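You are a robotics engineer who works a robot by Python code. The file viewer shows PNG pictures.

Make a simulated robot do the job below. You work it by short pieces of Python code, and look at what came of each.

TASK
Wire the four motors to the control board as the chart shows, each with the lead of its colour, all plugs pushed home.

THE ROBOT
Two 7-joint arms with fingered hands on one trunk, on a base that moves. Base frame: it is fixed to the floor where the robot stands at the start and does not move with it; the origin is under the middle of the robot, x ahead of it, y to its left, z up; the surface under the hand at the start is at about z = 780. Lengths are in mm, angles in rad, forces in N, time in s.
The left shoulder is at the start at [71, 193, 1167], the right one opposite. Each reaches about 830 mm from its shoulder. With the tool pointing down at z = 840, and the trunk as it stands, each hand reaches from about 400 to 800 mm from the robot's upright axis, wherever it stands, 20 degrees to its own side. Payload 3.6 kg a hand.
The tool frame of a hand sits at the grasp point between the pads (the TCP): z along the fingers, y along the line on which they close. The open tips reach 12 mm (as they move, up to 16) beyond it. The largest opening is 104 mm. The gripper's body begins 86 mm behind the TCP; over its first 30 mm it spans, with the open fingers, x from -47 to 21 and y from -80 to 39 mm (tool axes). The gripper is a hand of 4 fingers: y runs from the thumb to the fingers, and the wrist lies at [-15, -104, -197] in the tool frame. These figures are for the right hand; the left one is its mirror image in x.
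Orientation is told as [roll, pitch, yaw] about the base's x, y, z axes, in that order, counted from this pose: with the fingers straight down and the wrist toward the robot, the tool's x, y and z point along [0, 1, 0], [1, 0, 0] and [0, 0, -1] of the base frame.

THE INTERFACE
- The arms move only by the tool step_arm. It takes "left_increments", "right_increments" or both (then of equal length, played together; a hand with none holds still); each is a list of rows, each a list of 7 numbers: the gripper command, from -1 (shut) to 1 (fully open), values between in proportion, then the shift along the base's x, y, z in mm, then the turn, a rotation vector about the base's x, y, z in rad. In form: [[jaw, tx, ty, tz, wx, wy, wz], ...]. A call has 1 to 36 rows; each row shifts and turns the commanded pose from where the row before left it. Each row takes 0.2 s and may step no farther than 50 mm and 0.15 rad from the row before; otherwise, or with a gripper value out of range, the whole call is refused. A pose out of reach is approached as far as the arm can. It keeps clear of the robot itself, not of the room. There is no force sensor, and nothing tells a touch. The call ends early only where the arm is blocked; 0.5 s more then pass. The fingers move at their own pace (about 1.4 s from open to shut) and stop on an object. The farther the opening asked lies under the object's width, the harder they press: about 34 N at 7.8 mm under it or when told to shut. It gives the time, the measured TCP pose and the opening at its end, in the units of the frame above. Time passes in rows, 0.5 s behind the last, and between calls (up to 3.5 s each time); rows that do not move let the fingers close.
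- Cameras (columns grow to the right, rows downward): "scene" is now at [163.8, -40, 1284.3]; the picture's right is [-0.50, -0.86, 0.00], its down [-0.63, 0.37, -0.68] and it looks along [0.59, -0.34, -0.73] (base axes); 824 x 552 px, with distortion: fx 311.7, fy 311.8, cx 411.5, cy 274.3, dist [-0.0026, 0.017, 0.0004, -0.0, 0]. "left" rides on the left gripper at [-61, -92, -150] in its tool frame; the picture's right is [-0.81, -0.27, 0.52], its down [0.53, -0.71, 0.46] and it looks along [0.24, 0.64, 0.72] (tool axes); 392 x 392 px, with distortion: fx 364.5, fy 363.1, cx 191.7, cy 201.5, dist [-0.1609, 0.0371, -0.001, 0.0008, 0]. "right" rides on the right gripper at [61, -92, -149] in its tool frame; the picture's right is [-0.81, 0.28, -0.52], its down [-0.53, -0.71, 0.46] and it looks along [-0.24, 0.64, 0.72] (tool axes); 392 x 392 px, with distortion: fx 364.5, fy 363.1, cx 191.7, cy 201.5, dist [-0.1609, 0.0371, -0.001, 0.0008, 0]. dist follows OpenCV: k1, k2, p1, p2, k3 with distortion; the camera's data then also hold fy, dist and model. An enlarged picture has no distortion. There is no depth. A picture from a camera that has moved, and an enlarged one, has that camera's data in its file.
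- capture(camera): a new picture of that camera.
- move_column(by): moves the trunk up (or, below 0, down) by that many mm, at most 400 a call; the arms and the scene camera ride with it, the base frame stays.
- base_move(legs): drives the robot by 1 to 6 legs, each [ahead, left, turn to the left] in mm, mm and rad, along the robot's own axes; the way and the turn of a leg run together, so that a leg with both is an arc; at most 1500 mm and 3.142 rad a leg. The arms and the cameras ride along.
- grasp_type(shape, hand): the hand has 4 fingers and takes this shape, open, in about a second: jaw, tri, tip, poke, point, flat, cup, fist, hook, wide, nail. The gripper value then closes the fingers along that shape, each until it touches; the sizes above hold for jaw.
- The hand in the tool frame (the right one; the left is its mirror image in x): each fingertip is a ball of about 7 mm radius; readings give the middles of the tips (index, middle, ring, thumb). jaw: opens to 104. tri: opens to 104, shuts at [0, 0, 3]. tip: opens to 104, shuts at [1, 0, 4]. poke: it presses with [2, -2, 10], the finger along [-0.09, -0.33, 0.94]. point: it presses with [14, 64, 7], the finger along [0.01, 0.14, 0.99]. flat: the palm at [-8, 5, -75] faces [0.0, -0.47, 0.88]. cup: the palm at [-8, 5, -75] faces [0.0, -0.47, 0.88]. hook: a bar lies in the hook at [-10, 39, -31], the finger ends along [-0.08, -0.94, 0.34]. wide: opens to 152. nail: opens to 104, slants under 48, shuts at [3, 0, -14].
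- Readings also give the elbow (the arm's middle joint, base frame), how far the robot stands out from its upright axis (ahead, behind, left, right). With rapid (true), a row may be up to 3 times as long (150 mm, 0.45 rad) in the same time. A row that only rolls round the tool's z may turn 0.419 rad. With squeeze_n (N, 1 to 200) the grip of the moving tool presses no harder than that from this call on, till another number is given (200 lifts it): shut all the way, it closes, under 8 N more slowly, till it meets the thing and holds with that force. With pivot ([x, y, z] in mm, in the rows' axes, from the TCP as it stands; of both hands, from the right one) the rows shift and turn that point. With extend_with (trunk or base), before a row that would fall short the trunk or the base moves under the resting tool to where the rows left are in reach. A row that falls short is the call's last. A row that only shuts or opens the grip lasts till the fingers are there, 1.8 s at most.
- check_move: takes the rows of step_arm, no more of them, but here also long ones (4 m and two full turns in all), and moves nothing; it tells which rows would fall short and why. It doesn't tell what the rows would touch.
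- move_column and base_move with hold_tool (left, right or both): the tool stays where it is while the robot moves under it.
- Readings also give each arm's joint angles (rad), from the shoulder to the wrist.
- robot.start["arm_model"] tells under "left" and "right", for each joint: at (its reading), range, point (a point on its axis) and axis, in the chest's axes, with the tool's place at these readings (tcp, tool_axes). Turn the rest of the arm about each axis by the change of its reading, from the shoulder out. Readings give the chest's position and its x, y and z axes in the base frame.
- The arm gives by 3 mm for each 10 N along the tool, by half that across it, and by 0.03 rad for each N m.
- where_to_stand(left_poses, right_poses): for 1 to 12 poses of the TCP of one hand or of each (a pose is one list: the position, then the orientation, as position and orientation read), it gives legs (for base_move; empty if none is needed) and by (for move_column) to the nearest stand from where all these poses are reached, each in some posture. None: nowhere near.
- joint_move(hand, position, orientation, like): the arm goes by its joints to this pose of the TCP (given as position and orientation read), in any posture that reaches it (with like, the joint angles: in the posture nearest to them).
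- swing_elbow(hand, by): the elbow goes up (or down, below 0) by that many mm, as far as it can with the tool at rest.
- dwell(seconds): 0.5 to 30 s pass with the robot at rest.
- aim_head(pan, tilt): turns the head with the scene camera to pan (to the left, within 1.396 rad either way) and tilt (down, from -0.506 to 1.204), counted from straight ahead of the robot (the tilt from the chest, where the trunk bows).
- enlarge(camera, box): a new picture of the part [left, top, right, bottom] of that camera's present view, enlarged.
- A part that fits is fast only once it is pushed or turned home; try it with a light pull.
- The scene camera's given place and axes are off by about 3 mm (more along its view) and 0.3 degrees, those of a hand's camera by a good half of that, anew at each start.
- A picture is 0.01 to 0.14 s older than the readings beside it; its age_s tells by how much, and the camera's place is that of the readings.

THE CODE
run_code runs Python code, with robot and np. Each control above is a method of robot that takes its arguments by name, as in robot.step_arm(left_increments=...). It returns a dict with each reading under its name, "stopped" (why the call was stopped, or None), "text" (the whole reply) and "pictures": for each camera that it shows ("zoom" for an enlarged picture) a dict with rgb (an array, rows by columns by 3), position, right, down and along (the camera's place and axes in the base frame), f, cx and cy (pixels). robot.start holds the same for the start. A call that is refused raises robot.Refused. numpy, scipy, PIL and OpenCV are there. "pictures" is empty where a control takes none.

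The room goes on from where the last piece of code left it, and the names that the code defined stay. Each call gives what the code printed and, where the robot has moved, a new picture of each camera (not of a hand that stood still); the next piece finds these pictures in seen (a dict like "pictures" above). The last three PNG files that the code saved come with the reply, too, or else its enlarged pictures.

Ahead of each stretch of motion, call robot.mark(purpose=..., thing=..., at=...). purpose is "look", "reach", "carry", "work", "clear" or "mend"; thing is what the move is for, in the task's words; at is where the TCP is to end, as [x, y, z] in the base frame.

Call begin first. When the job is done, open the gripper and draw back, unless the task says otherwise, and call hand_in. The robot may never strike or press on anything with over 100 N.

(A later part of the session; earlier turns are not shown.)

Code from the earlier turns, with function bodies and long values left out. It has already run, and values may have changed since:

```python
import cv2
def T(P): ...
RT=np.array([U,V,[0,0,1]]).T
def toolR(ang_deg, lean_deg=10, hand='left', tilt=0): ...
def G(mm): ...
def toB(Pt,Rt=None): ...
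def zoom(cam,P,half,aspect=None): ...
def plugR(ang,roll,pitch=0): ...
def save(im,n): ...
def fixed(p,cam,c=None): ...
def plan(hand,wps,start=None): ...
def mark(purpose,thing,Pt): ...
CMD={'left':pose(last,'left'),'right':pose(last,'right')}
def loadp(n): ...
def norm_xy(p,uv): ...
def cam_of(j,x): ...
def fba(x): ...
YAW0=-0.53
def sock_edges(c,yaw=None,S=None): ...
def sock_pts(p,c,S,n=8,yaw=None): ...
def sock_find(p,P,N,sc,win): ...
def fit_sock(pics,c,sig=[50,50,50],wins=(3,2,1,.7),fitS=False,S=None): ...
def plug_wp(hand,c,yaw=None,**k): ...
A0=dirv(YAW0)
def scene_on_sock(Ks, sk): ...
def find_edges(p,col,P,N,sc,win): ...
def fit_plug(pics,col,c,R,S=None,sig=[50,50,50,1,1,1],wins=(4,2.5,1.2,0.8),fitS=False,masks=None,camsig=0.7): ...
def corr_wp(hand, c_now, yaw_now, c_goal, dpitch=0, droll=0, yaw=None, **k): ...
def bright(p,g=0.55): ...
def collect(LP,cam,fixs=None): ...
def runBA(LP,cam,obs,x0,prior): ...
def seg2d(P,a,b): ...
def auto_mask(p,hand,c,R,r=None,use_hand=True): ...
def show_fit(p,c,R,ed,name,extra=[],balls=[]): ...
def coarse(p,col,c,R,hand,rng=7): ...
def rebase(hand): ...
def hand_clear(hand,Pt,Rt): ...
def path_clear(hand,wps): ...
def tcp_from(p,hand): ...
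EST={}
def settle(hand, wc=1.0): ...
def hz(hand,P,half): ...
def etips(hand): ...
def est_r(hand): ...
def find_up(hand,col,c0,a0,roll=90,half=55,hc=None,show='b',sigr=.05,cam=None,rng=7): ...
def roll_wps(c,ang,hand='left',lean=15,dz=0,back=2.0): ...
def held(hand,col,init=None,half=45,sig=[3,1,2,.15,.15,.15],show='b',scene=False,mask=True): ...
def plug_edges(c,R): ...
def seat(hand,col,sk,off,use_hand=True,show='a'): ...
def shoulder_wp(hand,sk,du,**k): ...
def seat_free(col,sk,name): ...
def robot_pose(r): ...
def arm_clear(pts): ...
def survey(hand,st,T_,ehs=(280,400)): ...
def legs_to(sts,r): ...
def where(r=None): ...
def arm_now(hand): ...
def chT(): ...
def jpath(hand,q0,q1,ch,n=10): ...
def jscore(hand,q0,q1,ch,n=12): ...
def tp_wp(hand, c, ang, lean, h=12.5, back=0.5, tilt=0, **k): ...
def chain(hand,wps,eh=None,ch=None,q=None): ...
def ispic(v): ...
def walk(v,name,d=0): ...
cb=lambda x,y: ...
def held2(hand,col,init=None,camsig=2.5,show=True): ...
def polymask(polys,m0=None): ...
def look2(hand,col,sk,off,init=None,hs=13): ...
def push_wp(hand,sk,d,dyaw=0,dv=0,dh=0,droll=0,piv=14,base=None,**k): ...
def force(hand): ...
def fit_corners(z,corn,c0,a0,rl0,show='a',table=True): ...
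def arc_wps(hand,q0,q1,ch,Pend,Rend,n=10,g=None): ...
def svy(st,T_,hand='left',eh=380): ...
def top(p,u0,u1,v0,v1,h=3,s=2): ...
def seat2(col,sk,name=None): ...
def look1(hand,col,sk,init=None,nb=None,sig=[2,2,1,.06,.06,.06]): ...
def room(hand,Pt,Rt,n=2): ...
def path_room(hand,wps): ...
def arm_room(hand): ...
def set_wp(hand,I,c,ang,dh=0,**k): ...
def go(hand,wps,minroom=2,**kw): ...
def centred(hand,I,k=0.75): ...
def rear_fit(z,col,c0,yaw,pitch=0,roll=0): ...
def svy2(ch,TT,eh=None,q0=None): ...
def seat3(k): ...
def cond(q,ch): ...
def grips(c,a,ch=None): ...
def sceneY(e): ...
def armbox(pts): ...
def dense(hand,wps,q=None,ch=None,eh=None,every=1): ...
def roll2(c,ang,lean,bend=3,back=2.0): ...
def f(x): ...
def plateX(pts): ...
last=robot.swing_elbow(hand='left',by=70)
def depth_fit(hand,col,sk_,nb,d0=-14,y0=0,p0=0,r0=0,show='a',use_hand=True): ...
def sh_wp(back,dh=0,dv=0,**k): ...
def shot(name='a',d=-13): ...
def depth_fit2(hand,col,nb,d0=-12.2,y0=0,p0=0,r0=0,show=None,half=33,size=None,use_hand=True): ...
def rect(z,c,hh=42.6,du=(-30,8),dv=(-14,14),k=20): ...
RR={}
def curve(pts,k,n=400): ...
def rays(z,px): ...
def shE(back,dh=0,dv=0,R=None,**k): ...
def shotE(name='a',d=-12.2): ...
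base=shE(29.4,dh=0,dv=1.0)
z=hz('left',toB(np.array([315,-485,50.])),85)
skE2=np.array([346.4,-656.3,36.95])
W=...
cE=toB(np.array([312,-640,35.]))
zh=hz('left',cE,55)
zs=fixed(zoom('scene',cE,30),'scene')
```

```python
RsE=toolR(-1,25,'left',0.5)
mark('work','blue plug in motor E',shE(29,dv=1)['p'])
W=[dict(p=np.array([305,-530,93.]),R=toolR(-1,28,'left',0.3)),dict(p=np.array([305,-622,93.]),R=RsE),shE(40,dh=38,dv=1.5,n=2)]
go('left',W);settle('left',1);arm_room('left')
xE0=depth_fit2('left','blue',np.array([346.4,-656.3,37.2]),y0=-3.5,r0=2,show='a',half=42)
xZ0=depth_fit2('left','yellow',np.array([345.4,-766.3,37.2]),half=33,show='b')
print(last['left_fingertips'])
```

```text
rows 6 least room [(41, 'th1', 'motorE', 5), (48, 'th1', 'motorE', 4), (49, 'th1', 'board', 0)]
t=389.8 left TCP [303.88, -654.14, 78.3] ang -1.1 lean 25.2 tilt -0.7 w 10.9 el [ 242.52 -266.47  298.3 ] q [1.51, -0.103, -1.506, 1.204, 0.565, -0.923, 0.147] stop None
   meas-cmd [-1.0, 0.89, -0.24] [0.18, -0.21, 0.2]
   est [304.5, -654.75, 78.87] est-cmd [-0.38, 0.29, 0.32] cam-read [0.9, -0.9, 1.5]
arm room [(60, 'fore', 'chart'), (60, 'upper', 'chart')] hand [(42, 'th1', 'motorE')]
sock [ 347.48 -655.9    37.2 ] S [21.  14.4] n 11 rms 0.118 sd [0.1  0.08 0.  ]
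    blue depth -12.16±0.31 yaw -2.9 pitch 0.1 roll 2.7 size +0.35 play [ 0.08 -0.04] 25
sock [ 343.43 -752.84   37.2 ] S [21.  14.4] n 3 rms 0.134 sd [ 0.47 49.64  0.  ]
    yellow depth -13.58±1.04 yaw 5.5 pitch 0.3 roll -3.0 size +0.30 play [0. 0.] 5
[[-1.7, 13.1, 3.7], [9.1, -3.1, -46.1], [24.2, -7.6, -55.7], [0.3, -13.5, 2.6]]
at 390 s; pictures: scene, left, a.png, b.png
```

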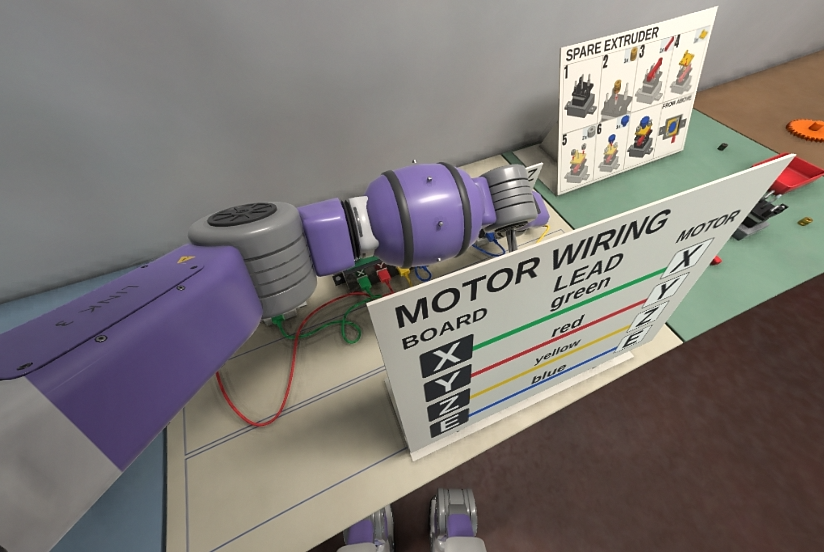

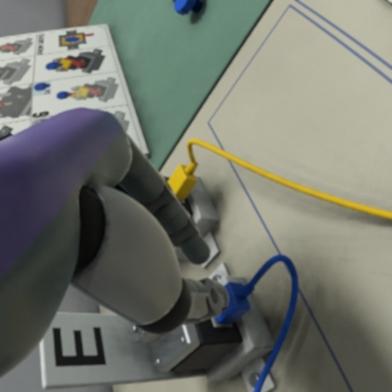

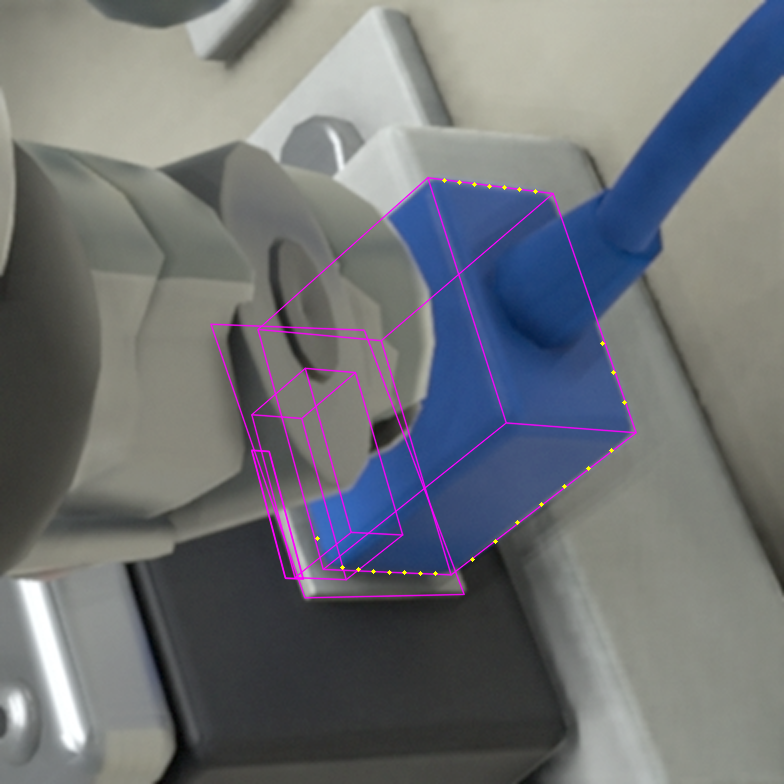

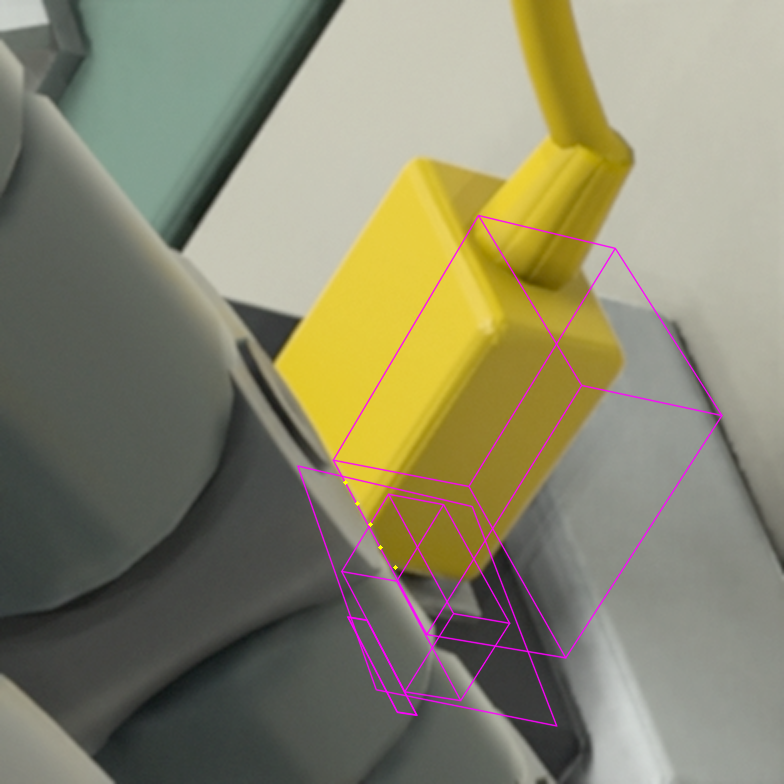

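```python
skE2=np.array([347.2,-656.0,36.95])
base=shE(29.2,dh=0,dv=1.0)
W=[shE(36,dh=15,dv=1.8,n=2),shE(34,dh=0.0,dv=1.8,n=3),shE(32,dh=0,dv=1.8,g=G(6.8),n=2),shE(29.2,dh=0,dv=1.8,n=2),
   push_wp('left',skE2,7.0,dh=-0.6,dv=0.2,base=base,n=3)]
go('left',W,minroom=-10,squeeze_n=33)
settle('left',0);force('left');print(last['left_fingertips'])
def shotM(name='a',d=-12.0,yaw=-2):
    z=hz('left',toB(skE2-A0*22+np.array([0,3,0])),75);Pe,Re=EST['left']
    tips=[Pe+Re@np.array(last['left_fingertips'][i]) for i in (0,3)];print('tips',[np.round(T(t),1) for t in tips])
    show_fit(z,toB(skE2+A0*d+[0,-yaw*.28,0]),RT@plugR(YAW0+yaw,0,0),np.zeros((0,2)),name,extra=sock_edges(toB(skE2+[0,0,.25])),balls=[(t,7) for t in tips])
    save(cv2.resize(bright(z,.7),None,fx=2.5,fy=2.5,interpolation=cv2.INTER_CUBIC),'b')
shotM()
```

```text
rows 12 least room [(17, 'th1', 'motorE', 11), (20, 'th1', 'motorE', 10), (22, 'th1', 'motorE', 9)]
t=392.7 left TCP [315.69, -657.48, 40.6] ang -1.6 lean 24.5 tilt -0.4 w 5.7 el [ 230.66 -267.55  284.4 ] q [1.459, -0.136, -1.515, 1.04, 0.583, -0.787, 0.07] stop None
   meas-cmd [-7.79, -2.28, 0.66] [-0.09, 0.54, -0.37]
   est [315.58, -657.42, 40.98] est-cmd [-7.9, -2.22, 1.04] cam-read [-0.2, 0.1, 0.8]
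F about [-47. -15.  -6.]
[[-2.1, 6.8, 3.0], [8.1, -2.1, -54.2], [25.3, -5.7, -62.0], [-2.4, -10.2, 2.4]]
tips [array([ 314.7, -664.2,   37.3]), array([ 314.6, -647.2,   37.9])]
at 393 s; pictures: scene, left, a.png, b.png
```

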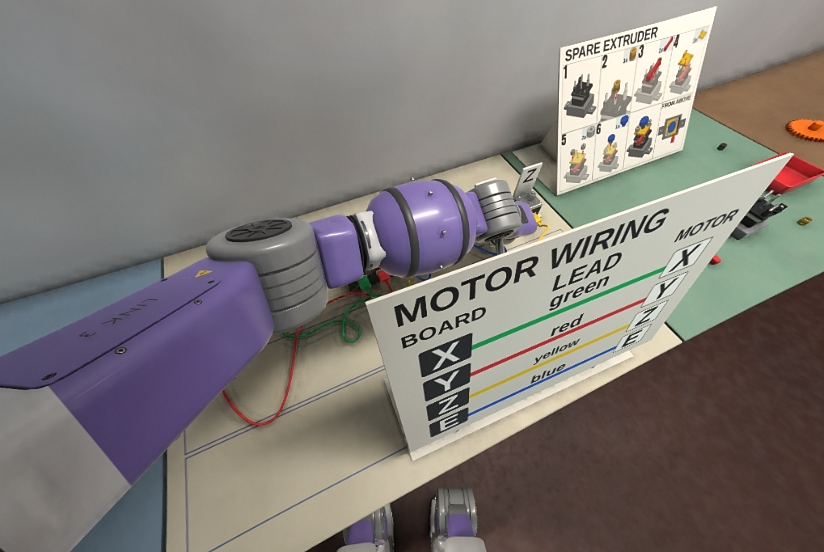

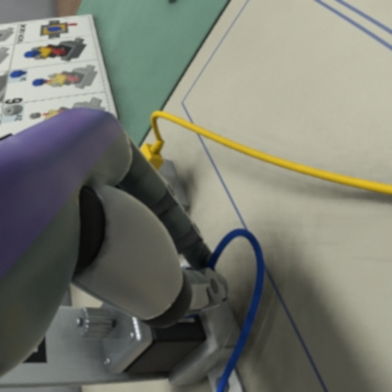

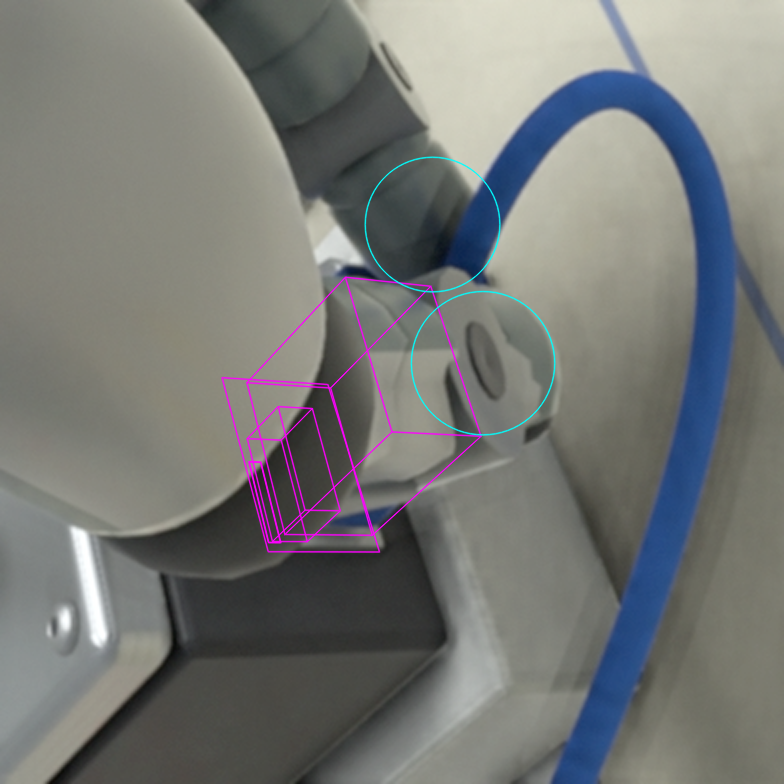

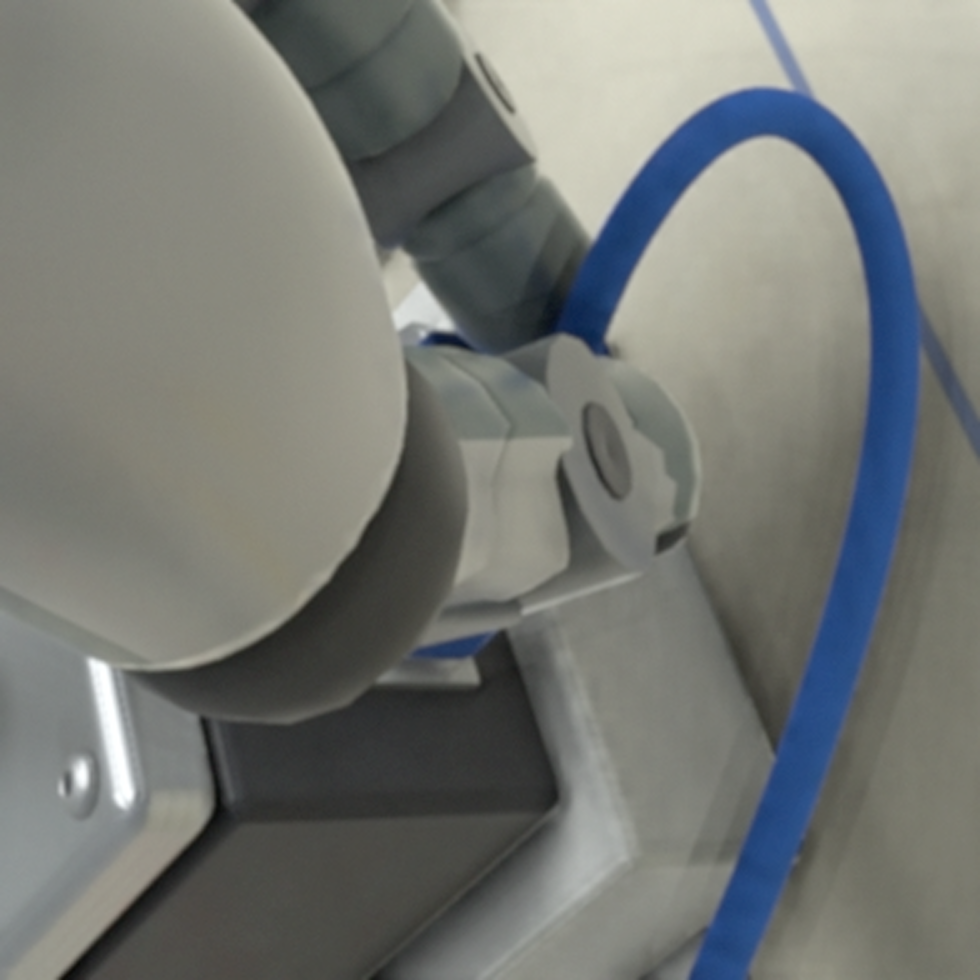

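```python
W=[push_wp('left',skE2,9.0,dyaw=2.0,dh=0.2,dv=0.0,base=base,n=2),
   push_wp('left',skE2,9.2,dyaw=-1.0,dh=-1.9,dv=0.7,base=base,n=2),
   push_wp('left',skE2,9.2,dyaw=0.7,dh=-0.9,dv=0.4,base=base,n=2)]
go('left',W,minroom=-10)
settle('left',0);force('left');print(last['left_fingertips'])
shotM(d=-11.7,yaw=0)
```

```text
rows 6 least room [(15, 'th1', 'motorE', 3), (15, 'th1', 'motorE', 4), (16, 'th1', 'motorE', 1)]
t=394.5 left TCP [317.87, -659.51, 40.1] ang -1.0 lean 24.4 tilt 0.0 w 5.6 el [ 228.43 -270.85  283.  ] q [1.454, -0.138, -1.508, 1.035, 0.578, -0.782, 0.07] stop None
   meas-cmd [-7.81, -4.29, 0.46] [-0.49, 0.66, -0.73]
   est [317.5, -659.63, 39.82] est-cmd [-8.17, -4.41, 0.18] cam-read [-0.7, -0.2, -0.6]
F about [-49. -29. -10.]
[[-2.1, 6.8, 3.0], [9.4, -3.2, -49.8], [24.6, -6.7, -57.0], [-2.7, -10.7, 4.3]]
tips [array([ 316.7, -666.4,   36.2]), array([ 317. , -648.9,   34.8])]
at 394 s; pictures: scene, a.png, b.png
```

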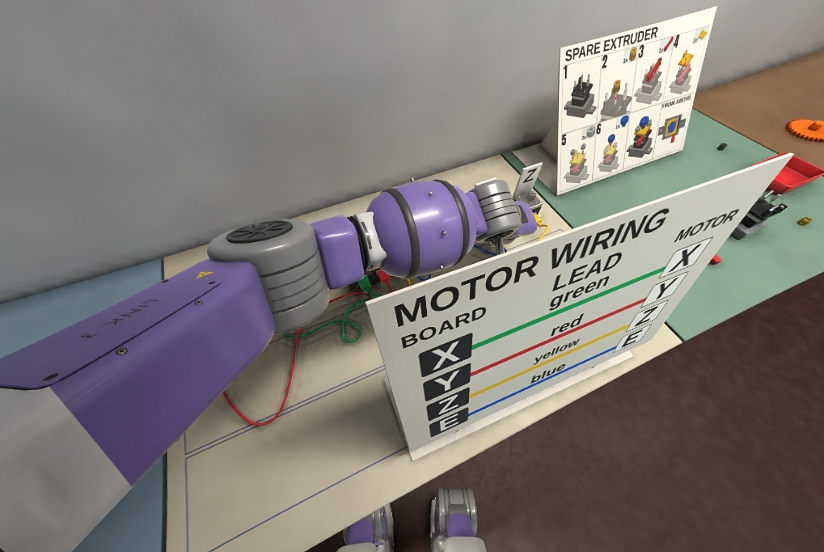

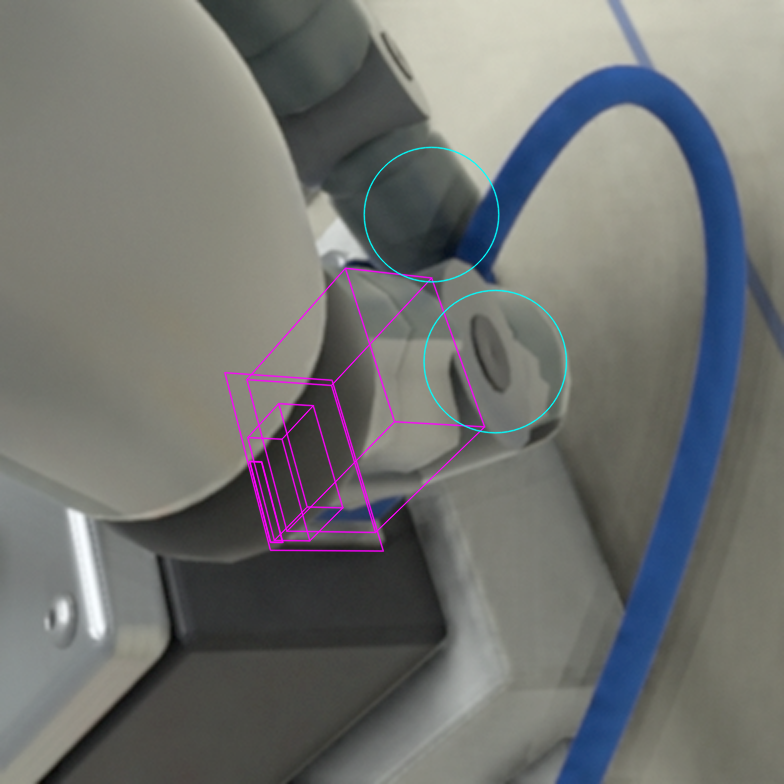

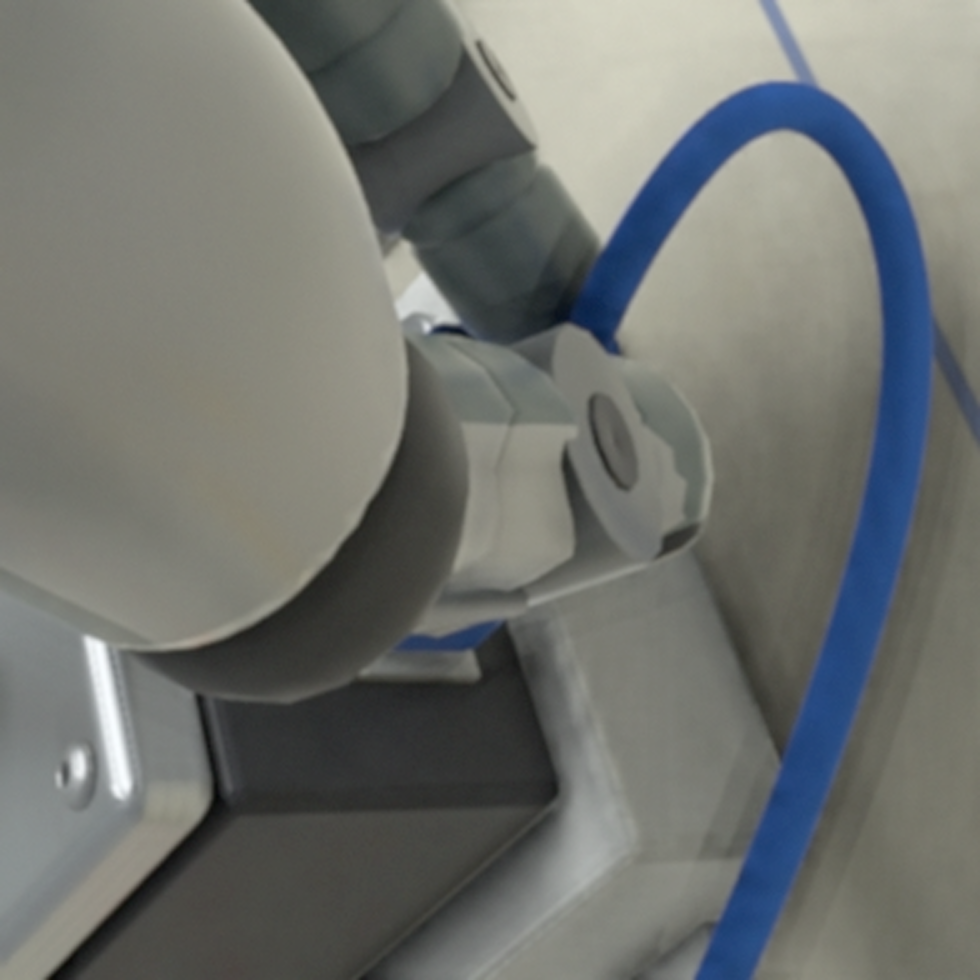

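```python
W=[push_wp('left',skE2,8.8,dyaw=0.7,dh=-0.2,dv=2.4,base=base,n=3)]
go('left',W,minroom=-10)
settle('left',0);force('left');print(last['left_fingertips'])
shotM(d=-11.7,yaw=0)
```

```text
rows 3 least room [(16, 'th1', 'motorE', 0), (16, 'th1', 'motorE', 1), (16, 'th1', 'motorE', 2)]
t=395.3 left TCP [316.73, -656.7, 41.0] ang -1.2 lean 24.4 tilt 0.1 w 5.6 el [ 227.76 -266.39  279.1 ] q [1.452, -0.129, -1.508, 1.051, 0.571, -0.787, 0.075] stop None
   meas-cmd [-8.54, -3.47, 0.66] [-0.55, 0.6, -0.9]
   est [316.68, -657.09, 41.51] est-cmd [-8.59, -3.87, 1.16] cam-read [-0.1, -0.8, 1.0]
F about [-51. -26.  -6.]
[[-1.4, 7.9, 3.0], [9.4, -3.2, -49.8], [25.1, -7.2, -55.6], [-2.1, -10.9, 2.5]]
tips [array([ 316.5, -665. ,   38.2]), array([ 316. , -646.2,   38.3])]
at 395 s; pictures: scene, a.png, b.png
```

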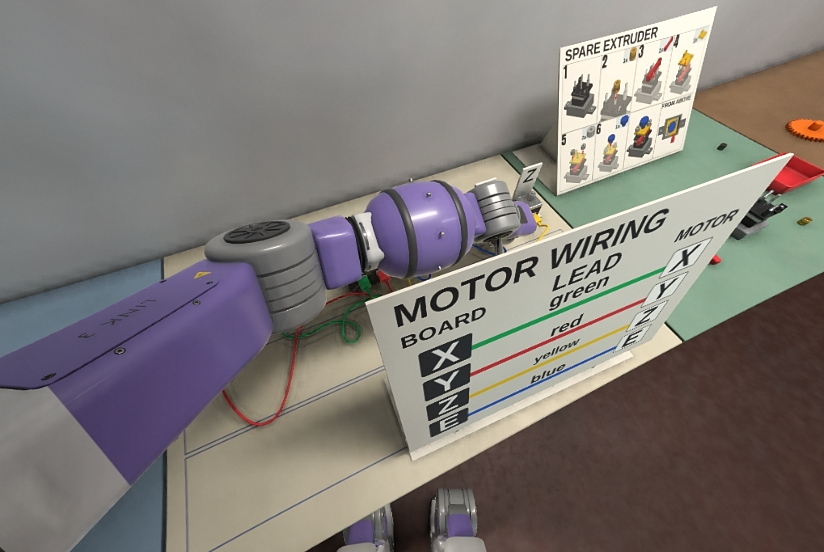

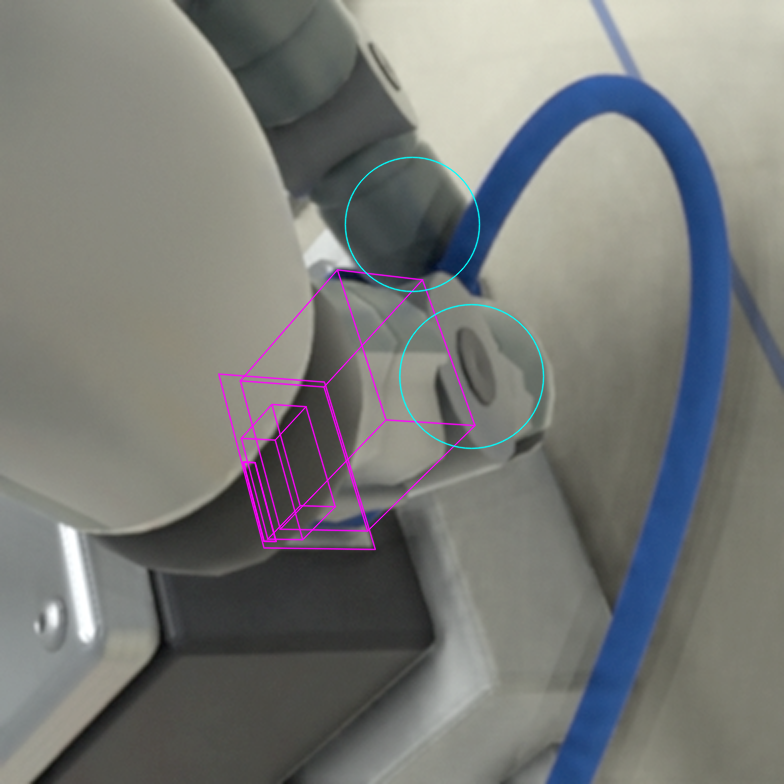

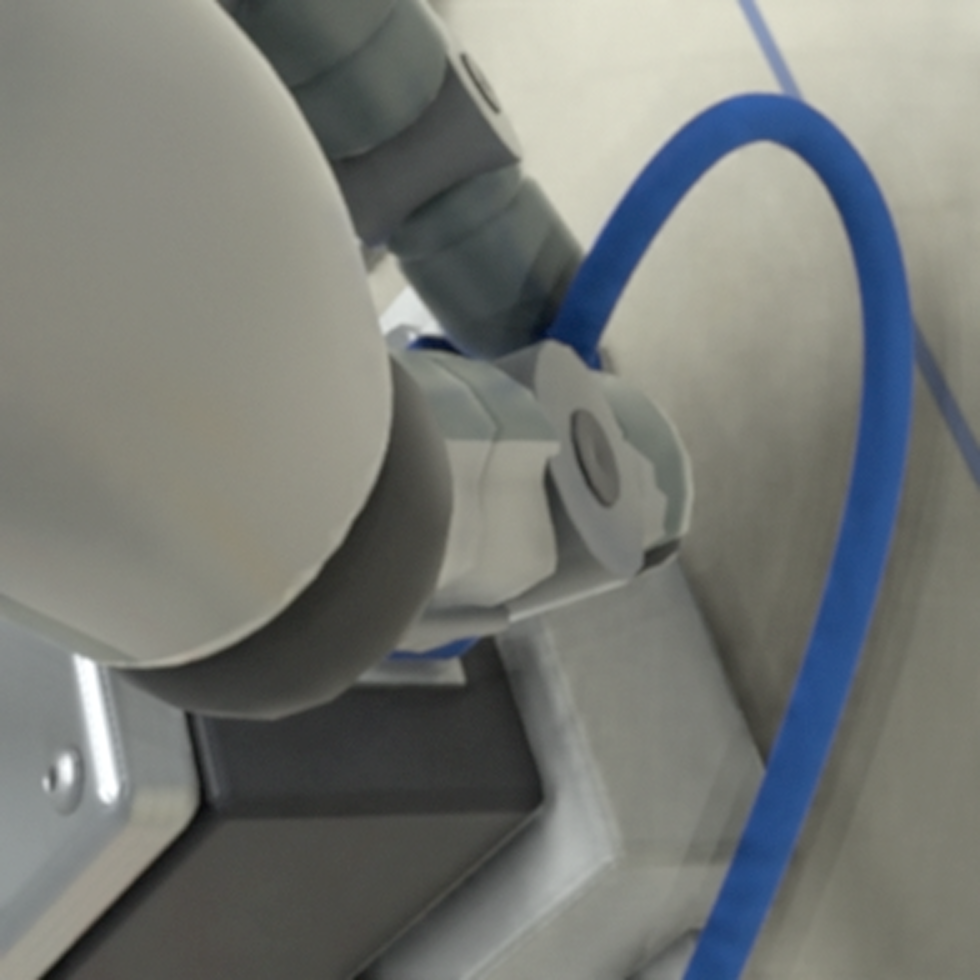

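```python
mark('clear','blue plug in motor E',np.array([315,20,240.]))
W=[shE(28.4,dh=0.2,dv=0.3,n=3),shE(28.7,dh=0.2,dv=0.3,g=G(12),n=1),shE(32,dh=0.7,dv=0.5,n=2),shE(37,dh=22,dv=1.0,n=2),dict(p=np.array([312,-605,105.]),R=toolR(-1,23,'left',0),g=G(22),n=3)]
go('left',W,minroom=-10);settle('left',1)
xE1=depth_fit2('left','blue',np.array([347.0,-656.0,37.2]),d0=-11.8,show='a',half=36)
xZ1=depth_fit2('left','yellow',np.array([346.0,-766.0,37.2]),half=33,show='b')
```

```text
rows 11 least room [(19, 'th1', 'motorE', 0), (21, 'th1', 'motorE', 1), (23, 'th1', 'motorE', 2)]
t=398.4 left TCP [311.66, -606.14, 105.1] ang -1.2 lean 22.7 tilt 0.2 w 20.6 el [ 274.91 -211.53  303.  ] q [1.527, 0.093, -1.463, 1.475, 0.627, -0.995, 0.152] stop None
   meas-cmd [-0.34, -1.14, 0.1] [-0.17, 0.26, -0.26]
   est [311.85, -605.48, 104.96] est-cmd [-0.15, -0.48, -0.04] cam-read [0.2, 0.8, -0.3]
sock [ 346.98 -656.11   37.2 ] S [21.  14.4] n 19 rms 0.079 sd [0.05 0.07 0.  ]
    blue depth -11.47±0.16 yaw 0.1 pitch -1.1 roll -1.5 size +0.27 play [ 0.06 -0.05] 36
sock [ 346.22 -766.09   37.2 ] S [21.  14.4] n 19 rms 0.062 sd [0.05 0.1  0.  ]
    yellow depth -11.80±0.13 yaw 1.2 pitch -1.3 roll -0.6 size +0.28 play [ 0.09 -0.12] 32
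at 398 s; pictures: scene, left, a.png, b.png
```

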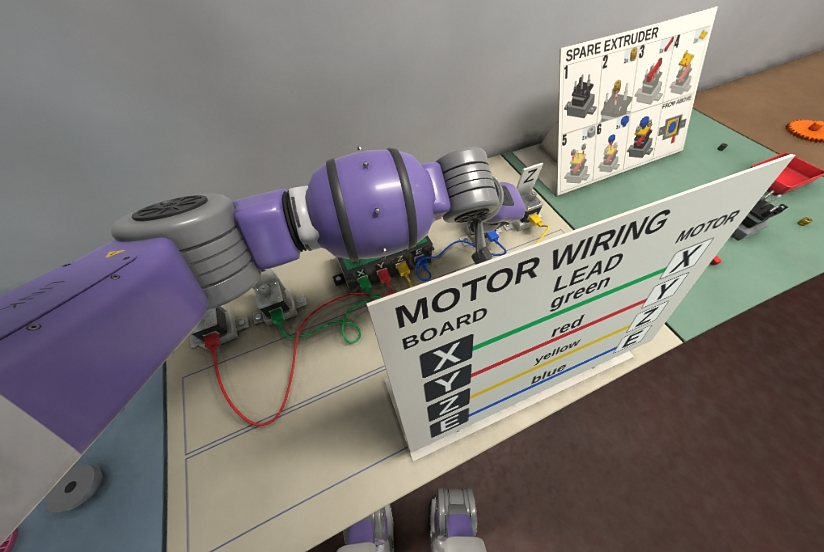

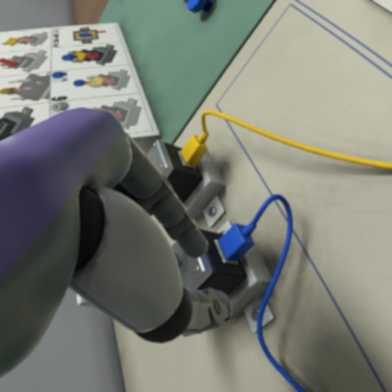

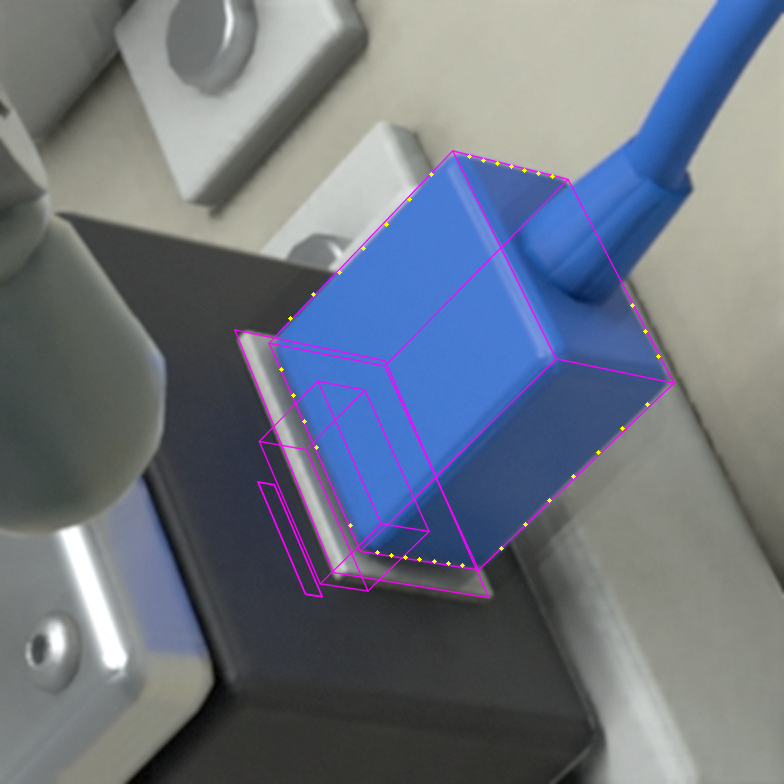

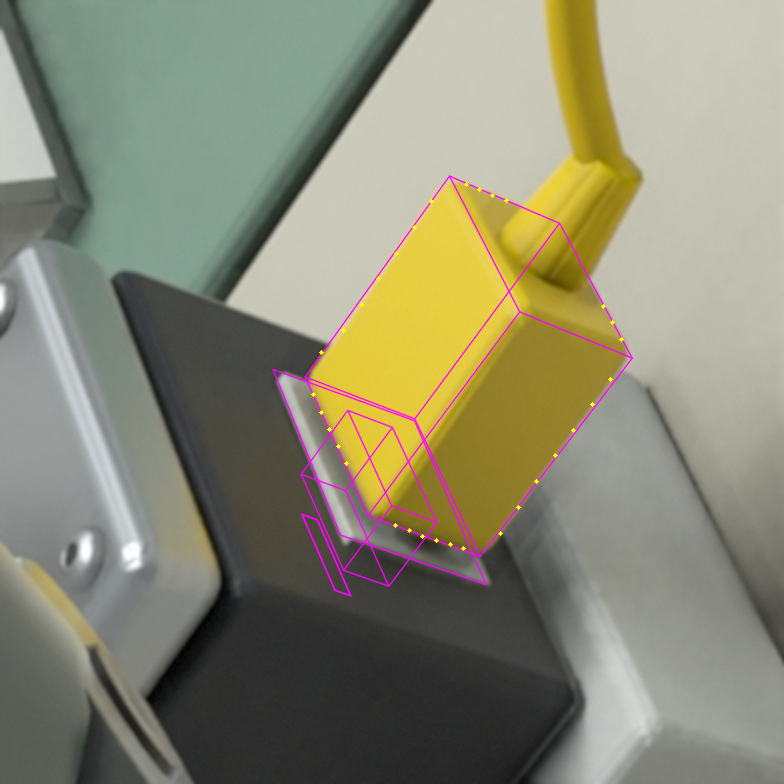

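```python
W=[dict(p=np.array([325,-500,160.]),R=toolR(0,18,'left',0),g=G(28),step=45),dict(p=np.array([355,-335,205.]),R=toolR(3,12,'left',0),g=G(35),step=45),
   dict(p=np.array([362,-170,225.]),R=toolR(6,12,'left',0),g=G(40),step=45),dict(p=np.array([345,-35,215.]),R=toolR(6,12,'left',0),g=G(45),step=40)]
dense('left',W,every=2)
mark('clear','blue plug in motor E',W[-1]['p'])
go('left',W,minroom=30);settle('left',1);arm_room('left')
ims=[]
for nm,c in [('mY',[350.0,-96.3]),('gX',[349.5,-206])]:
    z=hz('left',toB(np.array(c+[40.])-A0*10),30);im,us,vs=rect(z,c);RR[nm]=im
    im=(255*(im/255.)**0.75).astype(np.uint8).copy();cv2.putText(im,nm,(10,30),0,1,(255,255,255),2);ims.append(im)
save(np.hstack(ims),'a')
for k in ['mY','gX','bX','bY','bZ','bE','mE','mZ']:
    try: seat3(k)
    except Exception as e: print(k,e)
```

```text
0 [ 316. -570.  123.] e 0.0 [ 1.54  0.21 -1.44  1.63  0.68 -1.04  0.16] el 308 (73, 'fore', 'chart') [(68, 'th1', 'board')]
2 [ 325. -500.  160.] e 0.0 [ 1.58  0.44 -1.37  1.87  0.82 -1.1   0.15] el 327 (83, 'fore', 'chart') [(73, 'cam', 'chart')]
4 [ 340. -418.  182.] e 0.0 [ 1.59  0.71 -1.31  2.05  0.99 -1.09  0.09] el 346 (107, 'fore', 'chart') [(82, 'cam', 'chart')]
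6 [ 355. -335.  205.] e 0.0 [ 1.6   0.98 -1.24  2.14  1.22 -1.04 -0.06] el 372 (159, 'fore', 'chart') [(105, 'th1', 'plateX')]
8 [ 358. -253.  215.] e 0.0 [ 1.57  1.27 -1.2   2.23  1.39 -0.95 -0.23] el 399 (207, 'fore', 'wall') [(80, 'th1', 'plateX')]
10 [ 362. -170.  225.] e 0.0 [ 1.55  1.54 -1.19  2.23  1.64 -0.87 -0.51] el 432 (206, 'fore', 'wall') [(92, 'th1', 'plateY')]
12 [ 353. -103.  220.] e 0.0 [ 1.54  1.75 -1.26  2.2   1.87 -0.81 -0.84] el 458 (212, 'upper', 'chart') [(87, 'th1', 'plateY')]
14 [345. -35. 215.] e 0.0 [ 1.59  1.91 -1.37  2.12  2.08 -0.84 -1.17] el 472 (212, 'upper', 'chart') [(91, 'ix1', 'plateY')]
rows 15 least room [(68, 'th1', 'board', 0), (73, 'cam', 'chart', 1), (73, 'cam', 'chart', 2)]
t=401.8 left TCP [346.03, -33.58, 213.8] ang 6.3 lean 11.9 tilt 0.1 w 44.7 el [ 61.64 200.44 475.  ] q [1.562, 1.909, -1.353, 2.117, 2.093, -0.826, -1.178] stop None
   meas-cmd [1.03, 1.42, -1.2] [-0.12, 0.07, 0.25]
   est [345.85, -34.47, 214.23] est-cmd [0.85, 0.53, -0.77] cam-read [0.5, -1.3, 0.1]
arm room [(212, 'upper', 'chart'), (229, 'fore', 'wall')] hand [(90, 'ix1', 'plateY')]
sock [348.55 -97.32  37.2 ] S [21.  14.4] n 20 rms 0.108 sd [0.04 0.05 0.  ]
mY T=[336.29 -96.97  36.95] yaw -0.7 pitch -1.4 roll 0.9 S [21.21 18.59 11.64] front-sock [-1.66  0.23  0.01] 38 0.027
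sock [ 347.78 -206.77   37.2 ] S [21.  14.4] n 22 rms 0.076 sd [0.04 0.03 0.  ]
gX T=[ 336.17 -207.     36.95] yaw -0.2 pitch -0.6 roll -0.4 S [21.21 18.52 11.6 ] front-sock [-1.01 -0.28 -0.14] 36 0.041
sock [ 346.67 -371.1    37.2 ] S [21.  14.4] n 24 rms 0.059 sd [0.04 0.03 0.  ]
bX T=[ 334.78 -371.5    36.95] yaw 0.2 pitch 0.3 roll -1.8 S [20.81 18.5  12.21] front-sock [-1.49 -0.36 -0.3 ] 37 0.114
sock [ 346.33 -411.     37.2 ] S [21.  14.4] n 20 rms 0.104 sd [0.04 0.04 0.  ]
bY T=[ 334.81 -411.02   36.95] yaw 0.1 pitch -0.2 roll 0.5 S [20.79 18.53 12.37] front-sock [-1.12  0.   -0.22] 33 0.060
sock [ 346.08 -450.88   37.2 ] S [21.  14.4] n 20 rms 0.111 sd [0.04 0.04 0.  ]
bZ T=[ 334.04 -450.78   36.95] yaw 0.0 pitch -1.8 roll 0.6 S [20.81 18.54 12.42] front-sock [-1.64  0.1   0.08] 35 0.054
sock [ 345.8  -490.74   37.2 ] S [21.  14.4] n 17 rms 0.095 sd [0.04 0.05 0.  ]
bE T=[ 334.24 -490.65   36.95] yaw -0.0 pitch -0.5 roll 0.5 S [21.09 18.43 11.85] front-sock [-1.01  0.08 -0.17] 31 0.072
sock [ 344.58 -654.96   37.2 ] S [21.  14.4] n 19 rms 0.065 sd [0.04 0.06 0.  ]
mE T=[ 332.93 -654.54   36.95] yaw -0.4 pitch -0.5 roll -1.6 S [21.17 18.31 11.66] front-sock [-1.06  0.33 -0.15] 36 0.030
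sock [ 343.79 -764.51   37.2 ] S [21.  14.4] n 19 rms 0.079 sd [0.04 0.08 0.  ]
mZ T=[ 331.69 -764.12   36.95] yaw 1.2 pitch -0.2 roll -1.4 S [21.32 18.3  11.49] front-sock [-1.44  0.6  -0.22] 36 0.039
at 402 s; pictures: scene, left, a.png
```

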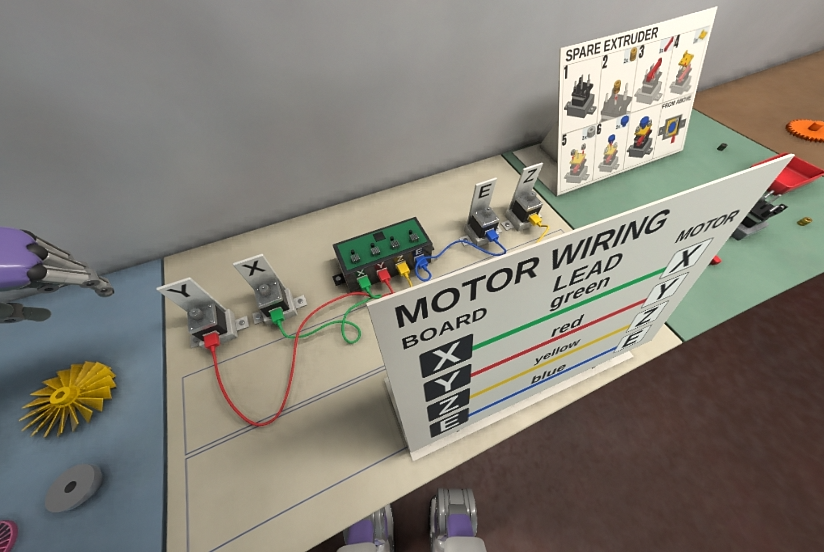

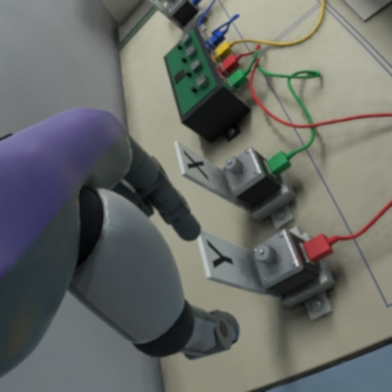

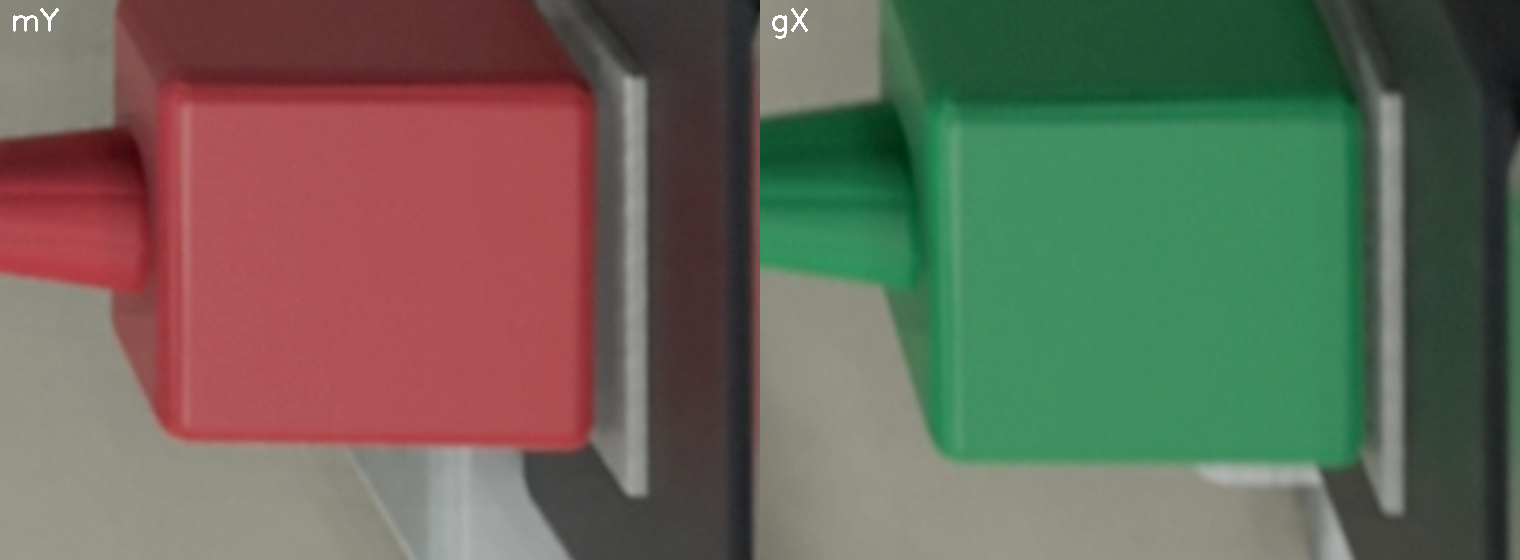

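```python
skE2=np.array([350.3,-96.2,36.95])
for lean in (32,25,18):
    RsE=toolR(-1,lean,'left',0.5);print('lean',lean)
    W=[dict(p=np.array([318,-75,130.]),R=toolR(1,(lean+12)/2+3,'left',0),g=G(20)),shE(40,dh=38,dv=0,g=G(12)),shE(34.5,dh=0.0,dv=0),shE(17)]
    q=dense('left',W);print('cond',cond(q,chT()))
    c=robot.check_move(left_increments=plan('left',W,CMD['left']));print(c['text'][:200])
```

```text
lean 32
0 [337. -48. 186.] e 0.0 [ 1.53  1.92 -1.45  2.2   2.01 -0.65 -1.22] el 475 (212, 'upper', 'chart') [(71, 'ix1', 'plateY')]
1 [327. -61. 158.] e 0.0 [ 1.48  1.91 -1.53  2.26  1.88 -0.47 -1.22] el 474 (199, 'fore', 'plateY') [(63, 'ix1', 'plateY')]
2 [318. -75. 130.] e 0.0 [ 1.42  1.87 -1.62  2.3   1.65 -0.29 -1.13] el 471 (180, 'fore', 'plateY') [(64, 'ix1', 'gearY')]
3 [313. -86. 104.] e 0.0 [ 1.54  1.82 -1.84  2.31  1.22 -0.21 -0.83] el 451 (165, 'fore', 'plateY') [(52, 'th1', 'motorY')]
4 [308. -96.  78.] e 0.0 [ 1.96  1.81 -2.32  2.3   0.78 -0.21 -0.55] el 418 (154, 'fore', 'plateY') [(38, 'th1', 'motorY')]
5 [314. -96.  40.] e 0.0 [ 2.09  1.69 -2.57  2.19 -0.01 -0.13  0.23] el 411 (132, 'fore', 'plateY') [(28, 'th1', 'motorY')]
6 [331. -97.  40.] e 0.0 [ 2.09  1.64 -2.54  2.14  0.02 -0.11  0.25] el 412 (118, 'fore', 'plateY') [(11, 'th1', 'motorY')]
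cond 0.04981174626893023
every row is in reach
left fingertips at the last pose, as now bent (base frame): [[701.0, -42.0, 817.0], [685.0, -9.0, 865.0], [694.0, -6.0, 881.0], [706.0, 17.0, 818.0]]
lean 25
0 [337. -48. 186.] e 0.0 [ 1.53  1.91 -1.44  2.18  2.02 -0.68 -1.21] el 474 (212, 'upper', 'chart') [(71, 'ix1', 'plateY')]
1 [327. -61. 158.] e 0.0 [ 1.49  1.89 -1.52  2.24  1.92 -0.52 -1.22] el 472 (197, 'fore', 'plateY') [(62, 'ix1', 'plateY')]
2 [318. -75. 130.] e 0.0 [ 1.43  1.86 -1.59  2.27  1.76 -0.37 -1.18] el 468 (177, 'fore', 'plateY') [(62, 'c2', 'plateY')]
3 [313. -86. 104.] e 0.0 [ 1.39  1.8  -1.65  2.27  1.53 -0.27 -1.03] el 458 (158, 'fore', 'plateY') [(51, 'ix1', 'gearY')]
4 [309. -96.  79.] e 0.0 [ 1.46  1.73 -1.81  2.26  1.17 -0.2  -0.75] el 442 (142, 'fore', 'plateY') [(37, 'th1', 'motorY')]
5 [314. -96.  41.] e 0.0 [ 1.51  1.63 -1.96  2.15  0.88 -0.12 -0.5 ] el 424 (118, 'fore', 'plateY') [(26, 'c2', 'motorY')]
6 [332. -97.  41.] e 0.0 [ 1.5   1.6  -1.91  2.1   1.19 -0.13 -0.78] el 421 (105, 'fore', 'plateY') [(9, 'th1', 'motorY')]
cond 0.04298653027133406
every row is in reach
left fingertips at the last pose, as now bent (base frame): [[701.0, -42.0, 817.0], [691.0, -10.0, 867.0], [702.0, -7.0, 882.0], [707.0, 17.0, 818.0]]
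lean 18
0 [337. -48. 186.] e 0.0 [ 1.53  1.9  -1.43  2.17  2.03 -0.7  -1.21] el 473 (212, 'upper', 'chart') [(71, 'ix1', 'plateY')]
1 [327. -61. 158.] e 0.0 [ 1.49  1.88 -1.5   2.21  1.95 -0.57 -1.22] el 470 (196, 'fore', 'plateY') [(62, 'ix1', 'plateY')]
2 [318. -75. 130.] e 0.0 [ 1.44  1.83 -1.57  2.24  1.83 -0.44 -1.2 ] el 465 (173, 'fore', 'plateY') [(59, 'c2', 'plateY')]
3 [314. -86. 104.] e 0.0 [ 1.39  1.77 -1.6   2.23  1.73 -0.37 -1.14] el 455 (151, 'fore', 'plateY') [(50, 'ix1', 'gearY')]
4 [309. -96.  79.] e 0.0 [ 1.36  1.7  -1.64  2.2   1.6  -0.31 -1.05] el 442 (131, 'fore', 'plateY') [(36, 'th1', 'motorY')]
5 [315. -96.  41.] e 0.0 [ 1.31  1.61 -1.69  2.1   1.6  -0.23 -1.09] el 424 (104, 'fore', 'plateY') [(21, 'c2', 'motorY')]
6 [332. -97.  41.] e 0.0 [ 1.33  1.58 -1.68  2.05  1.71 -0.26 -1.19] el 419 (93, 'fore', 'plateY') [(7, 'th1', 'motorY')]
cond 0.08903454969058139
every row is in reach
left fingertips at the last pose, as now bent (base frame): [[701.0, -42.0, 817.0], [697.0, -10.0, 868.0], [710.0, -8.0, 882.0], [707.0, 17.0, 818.0]]
at 402 s; pictures: scene
```

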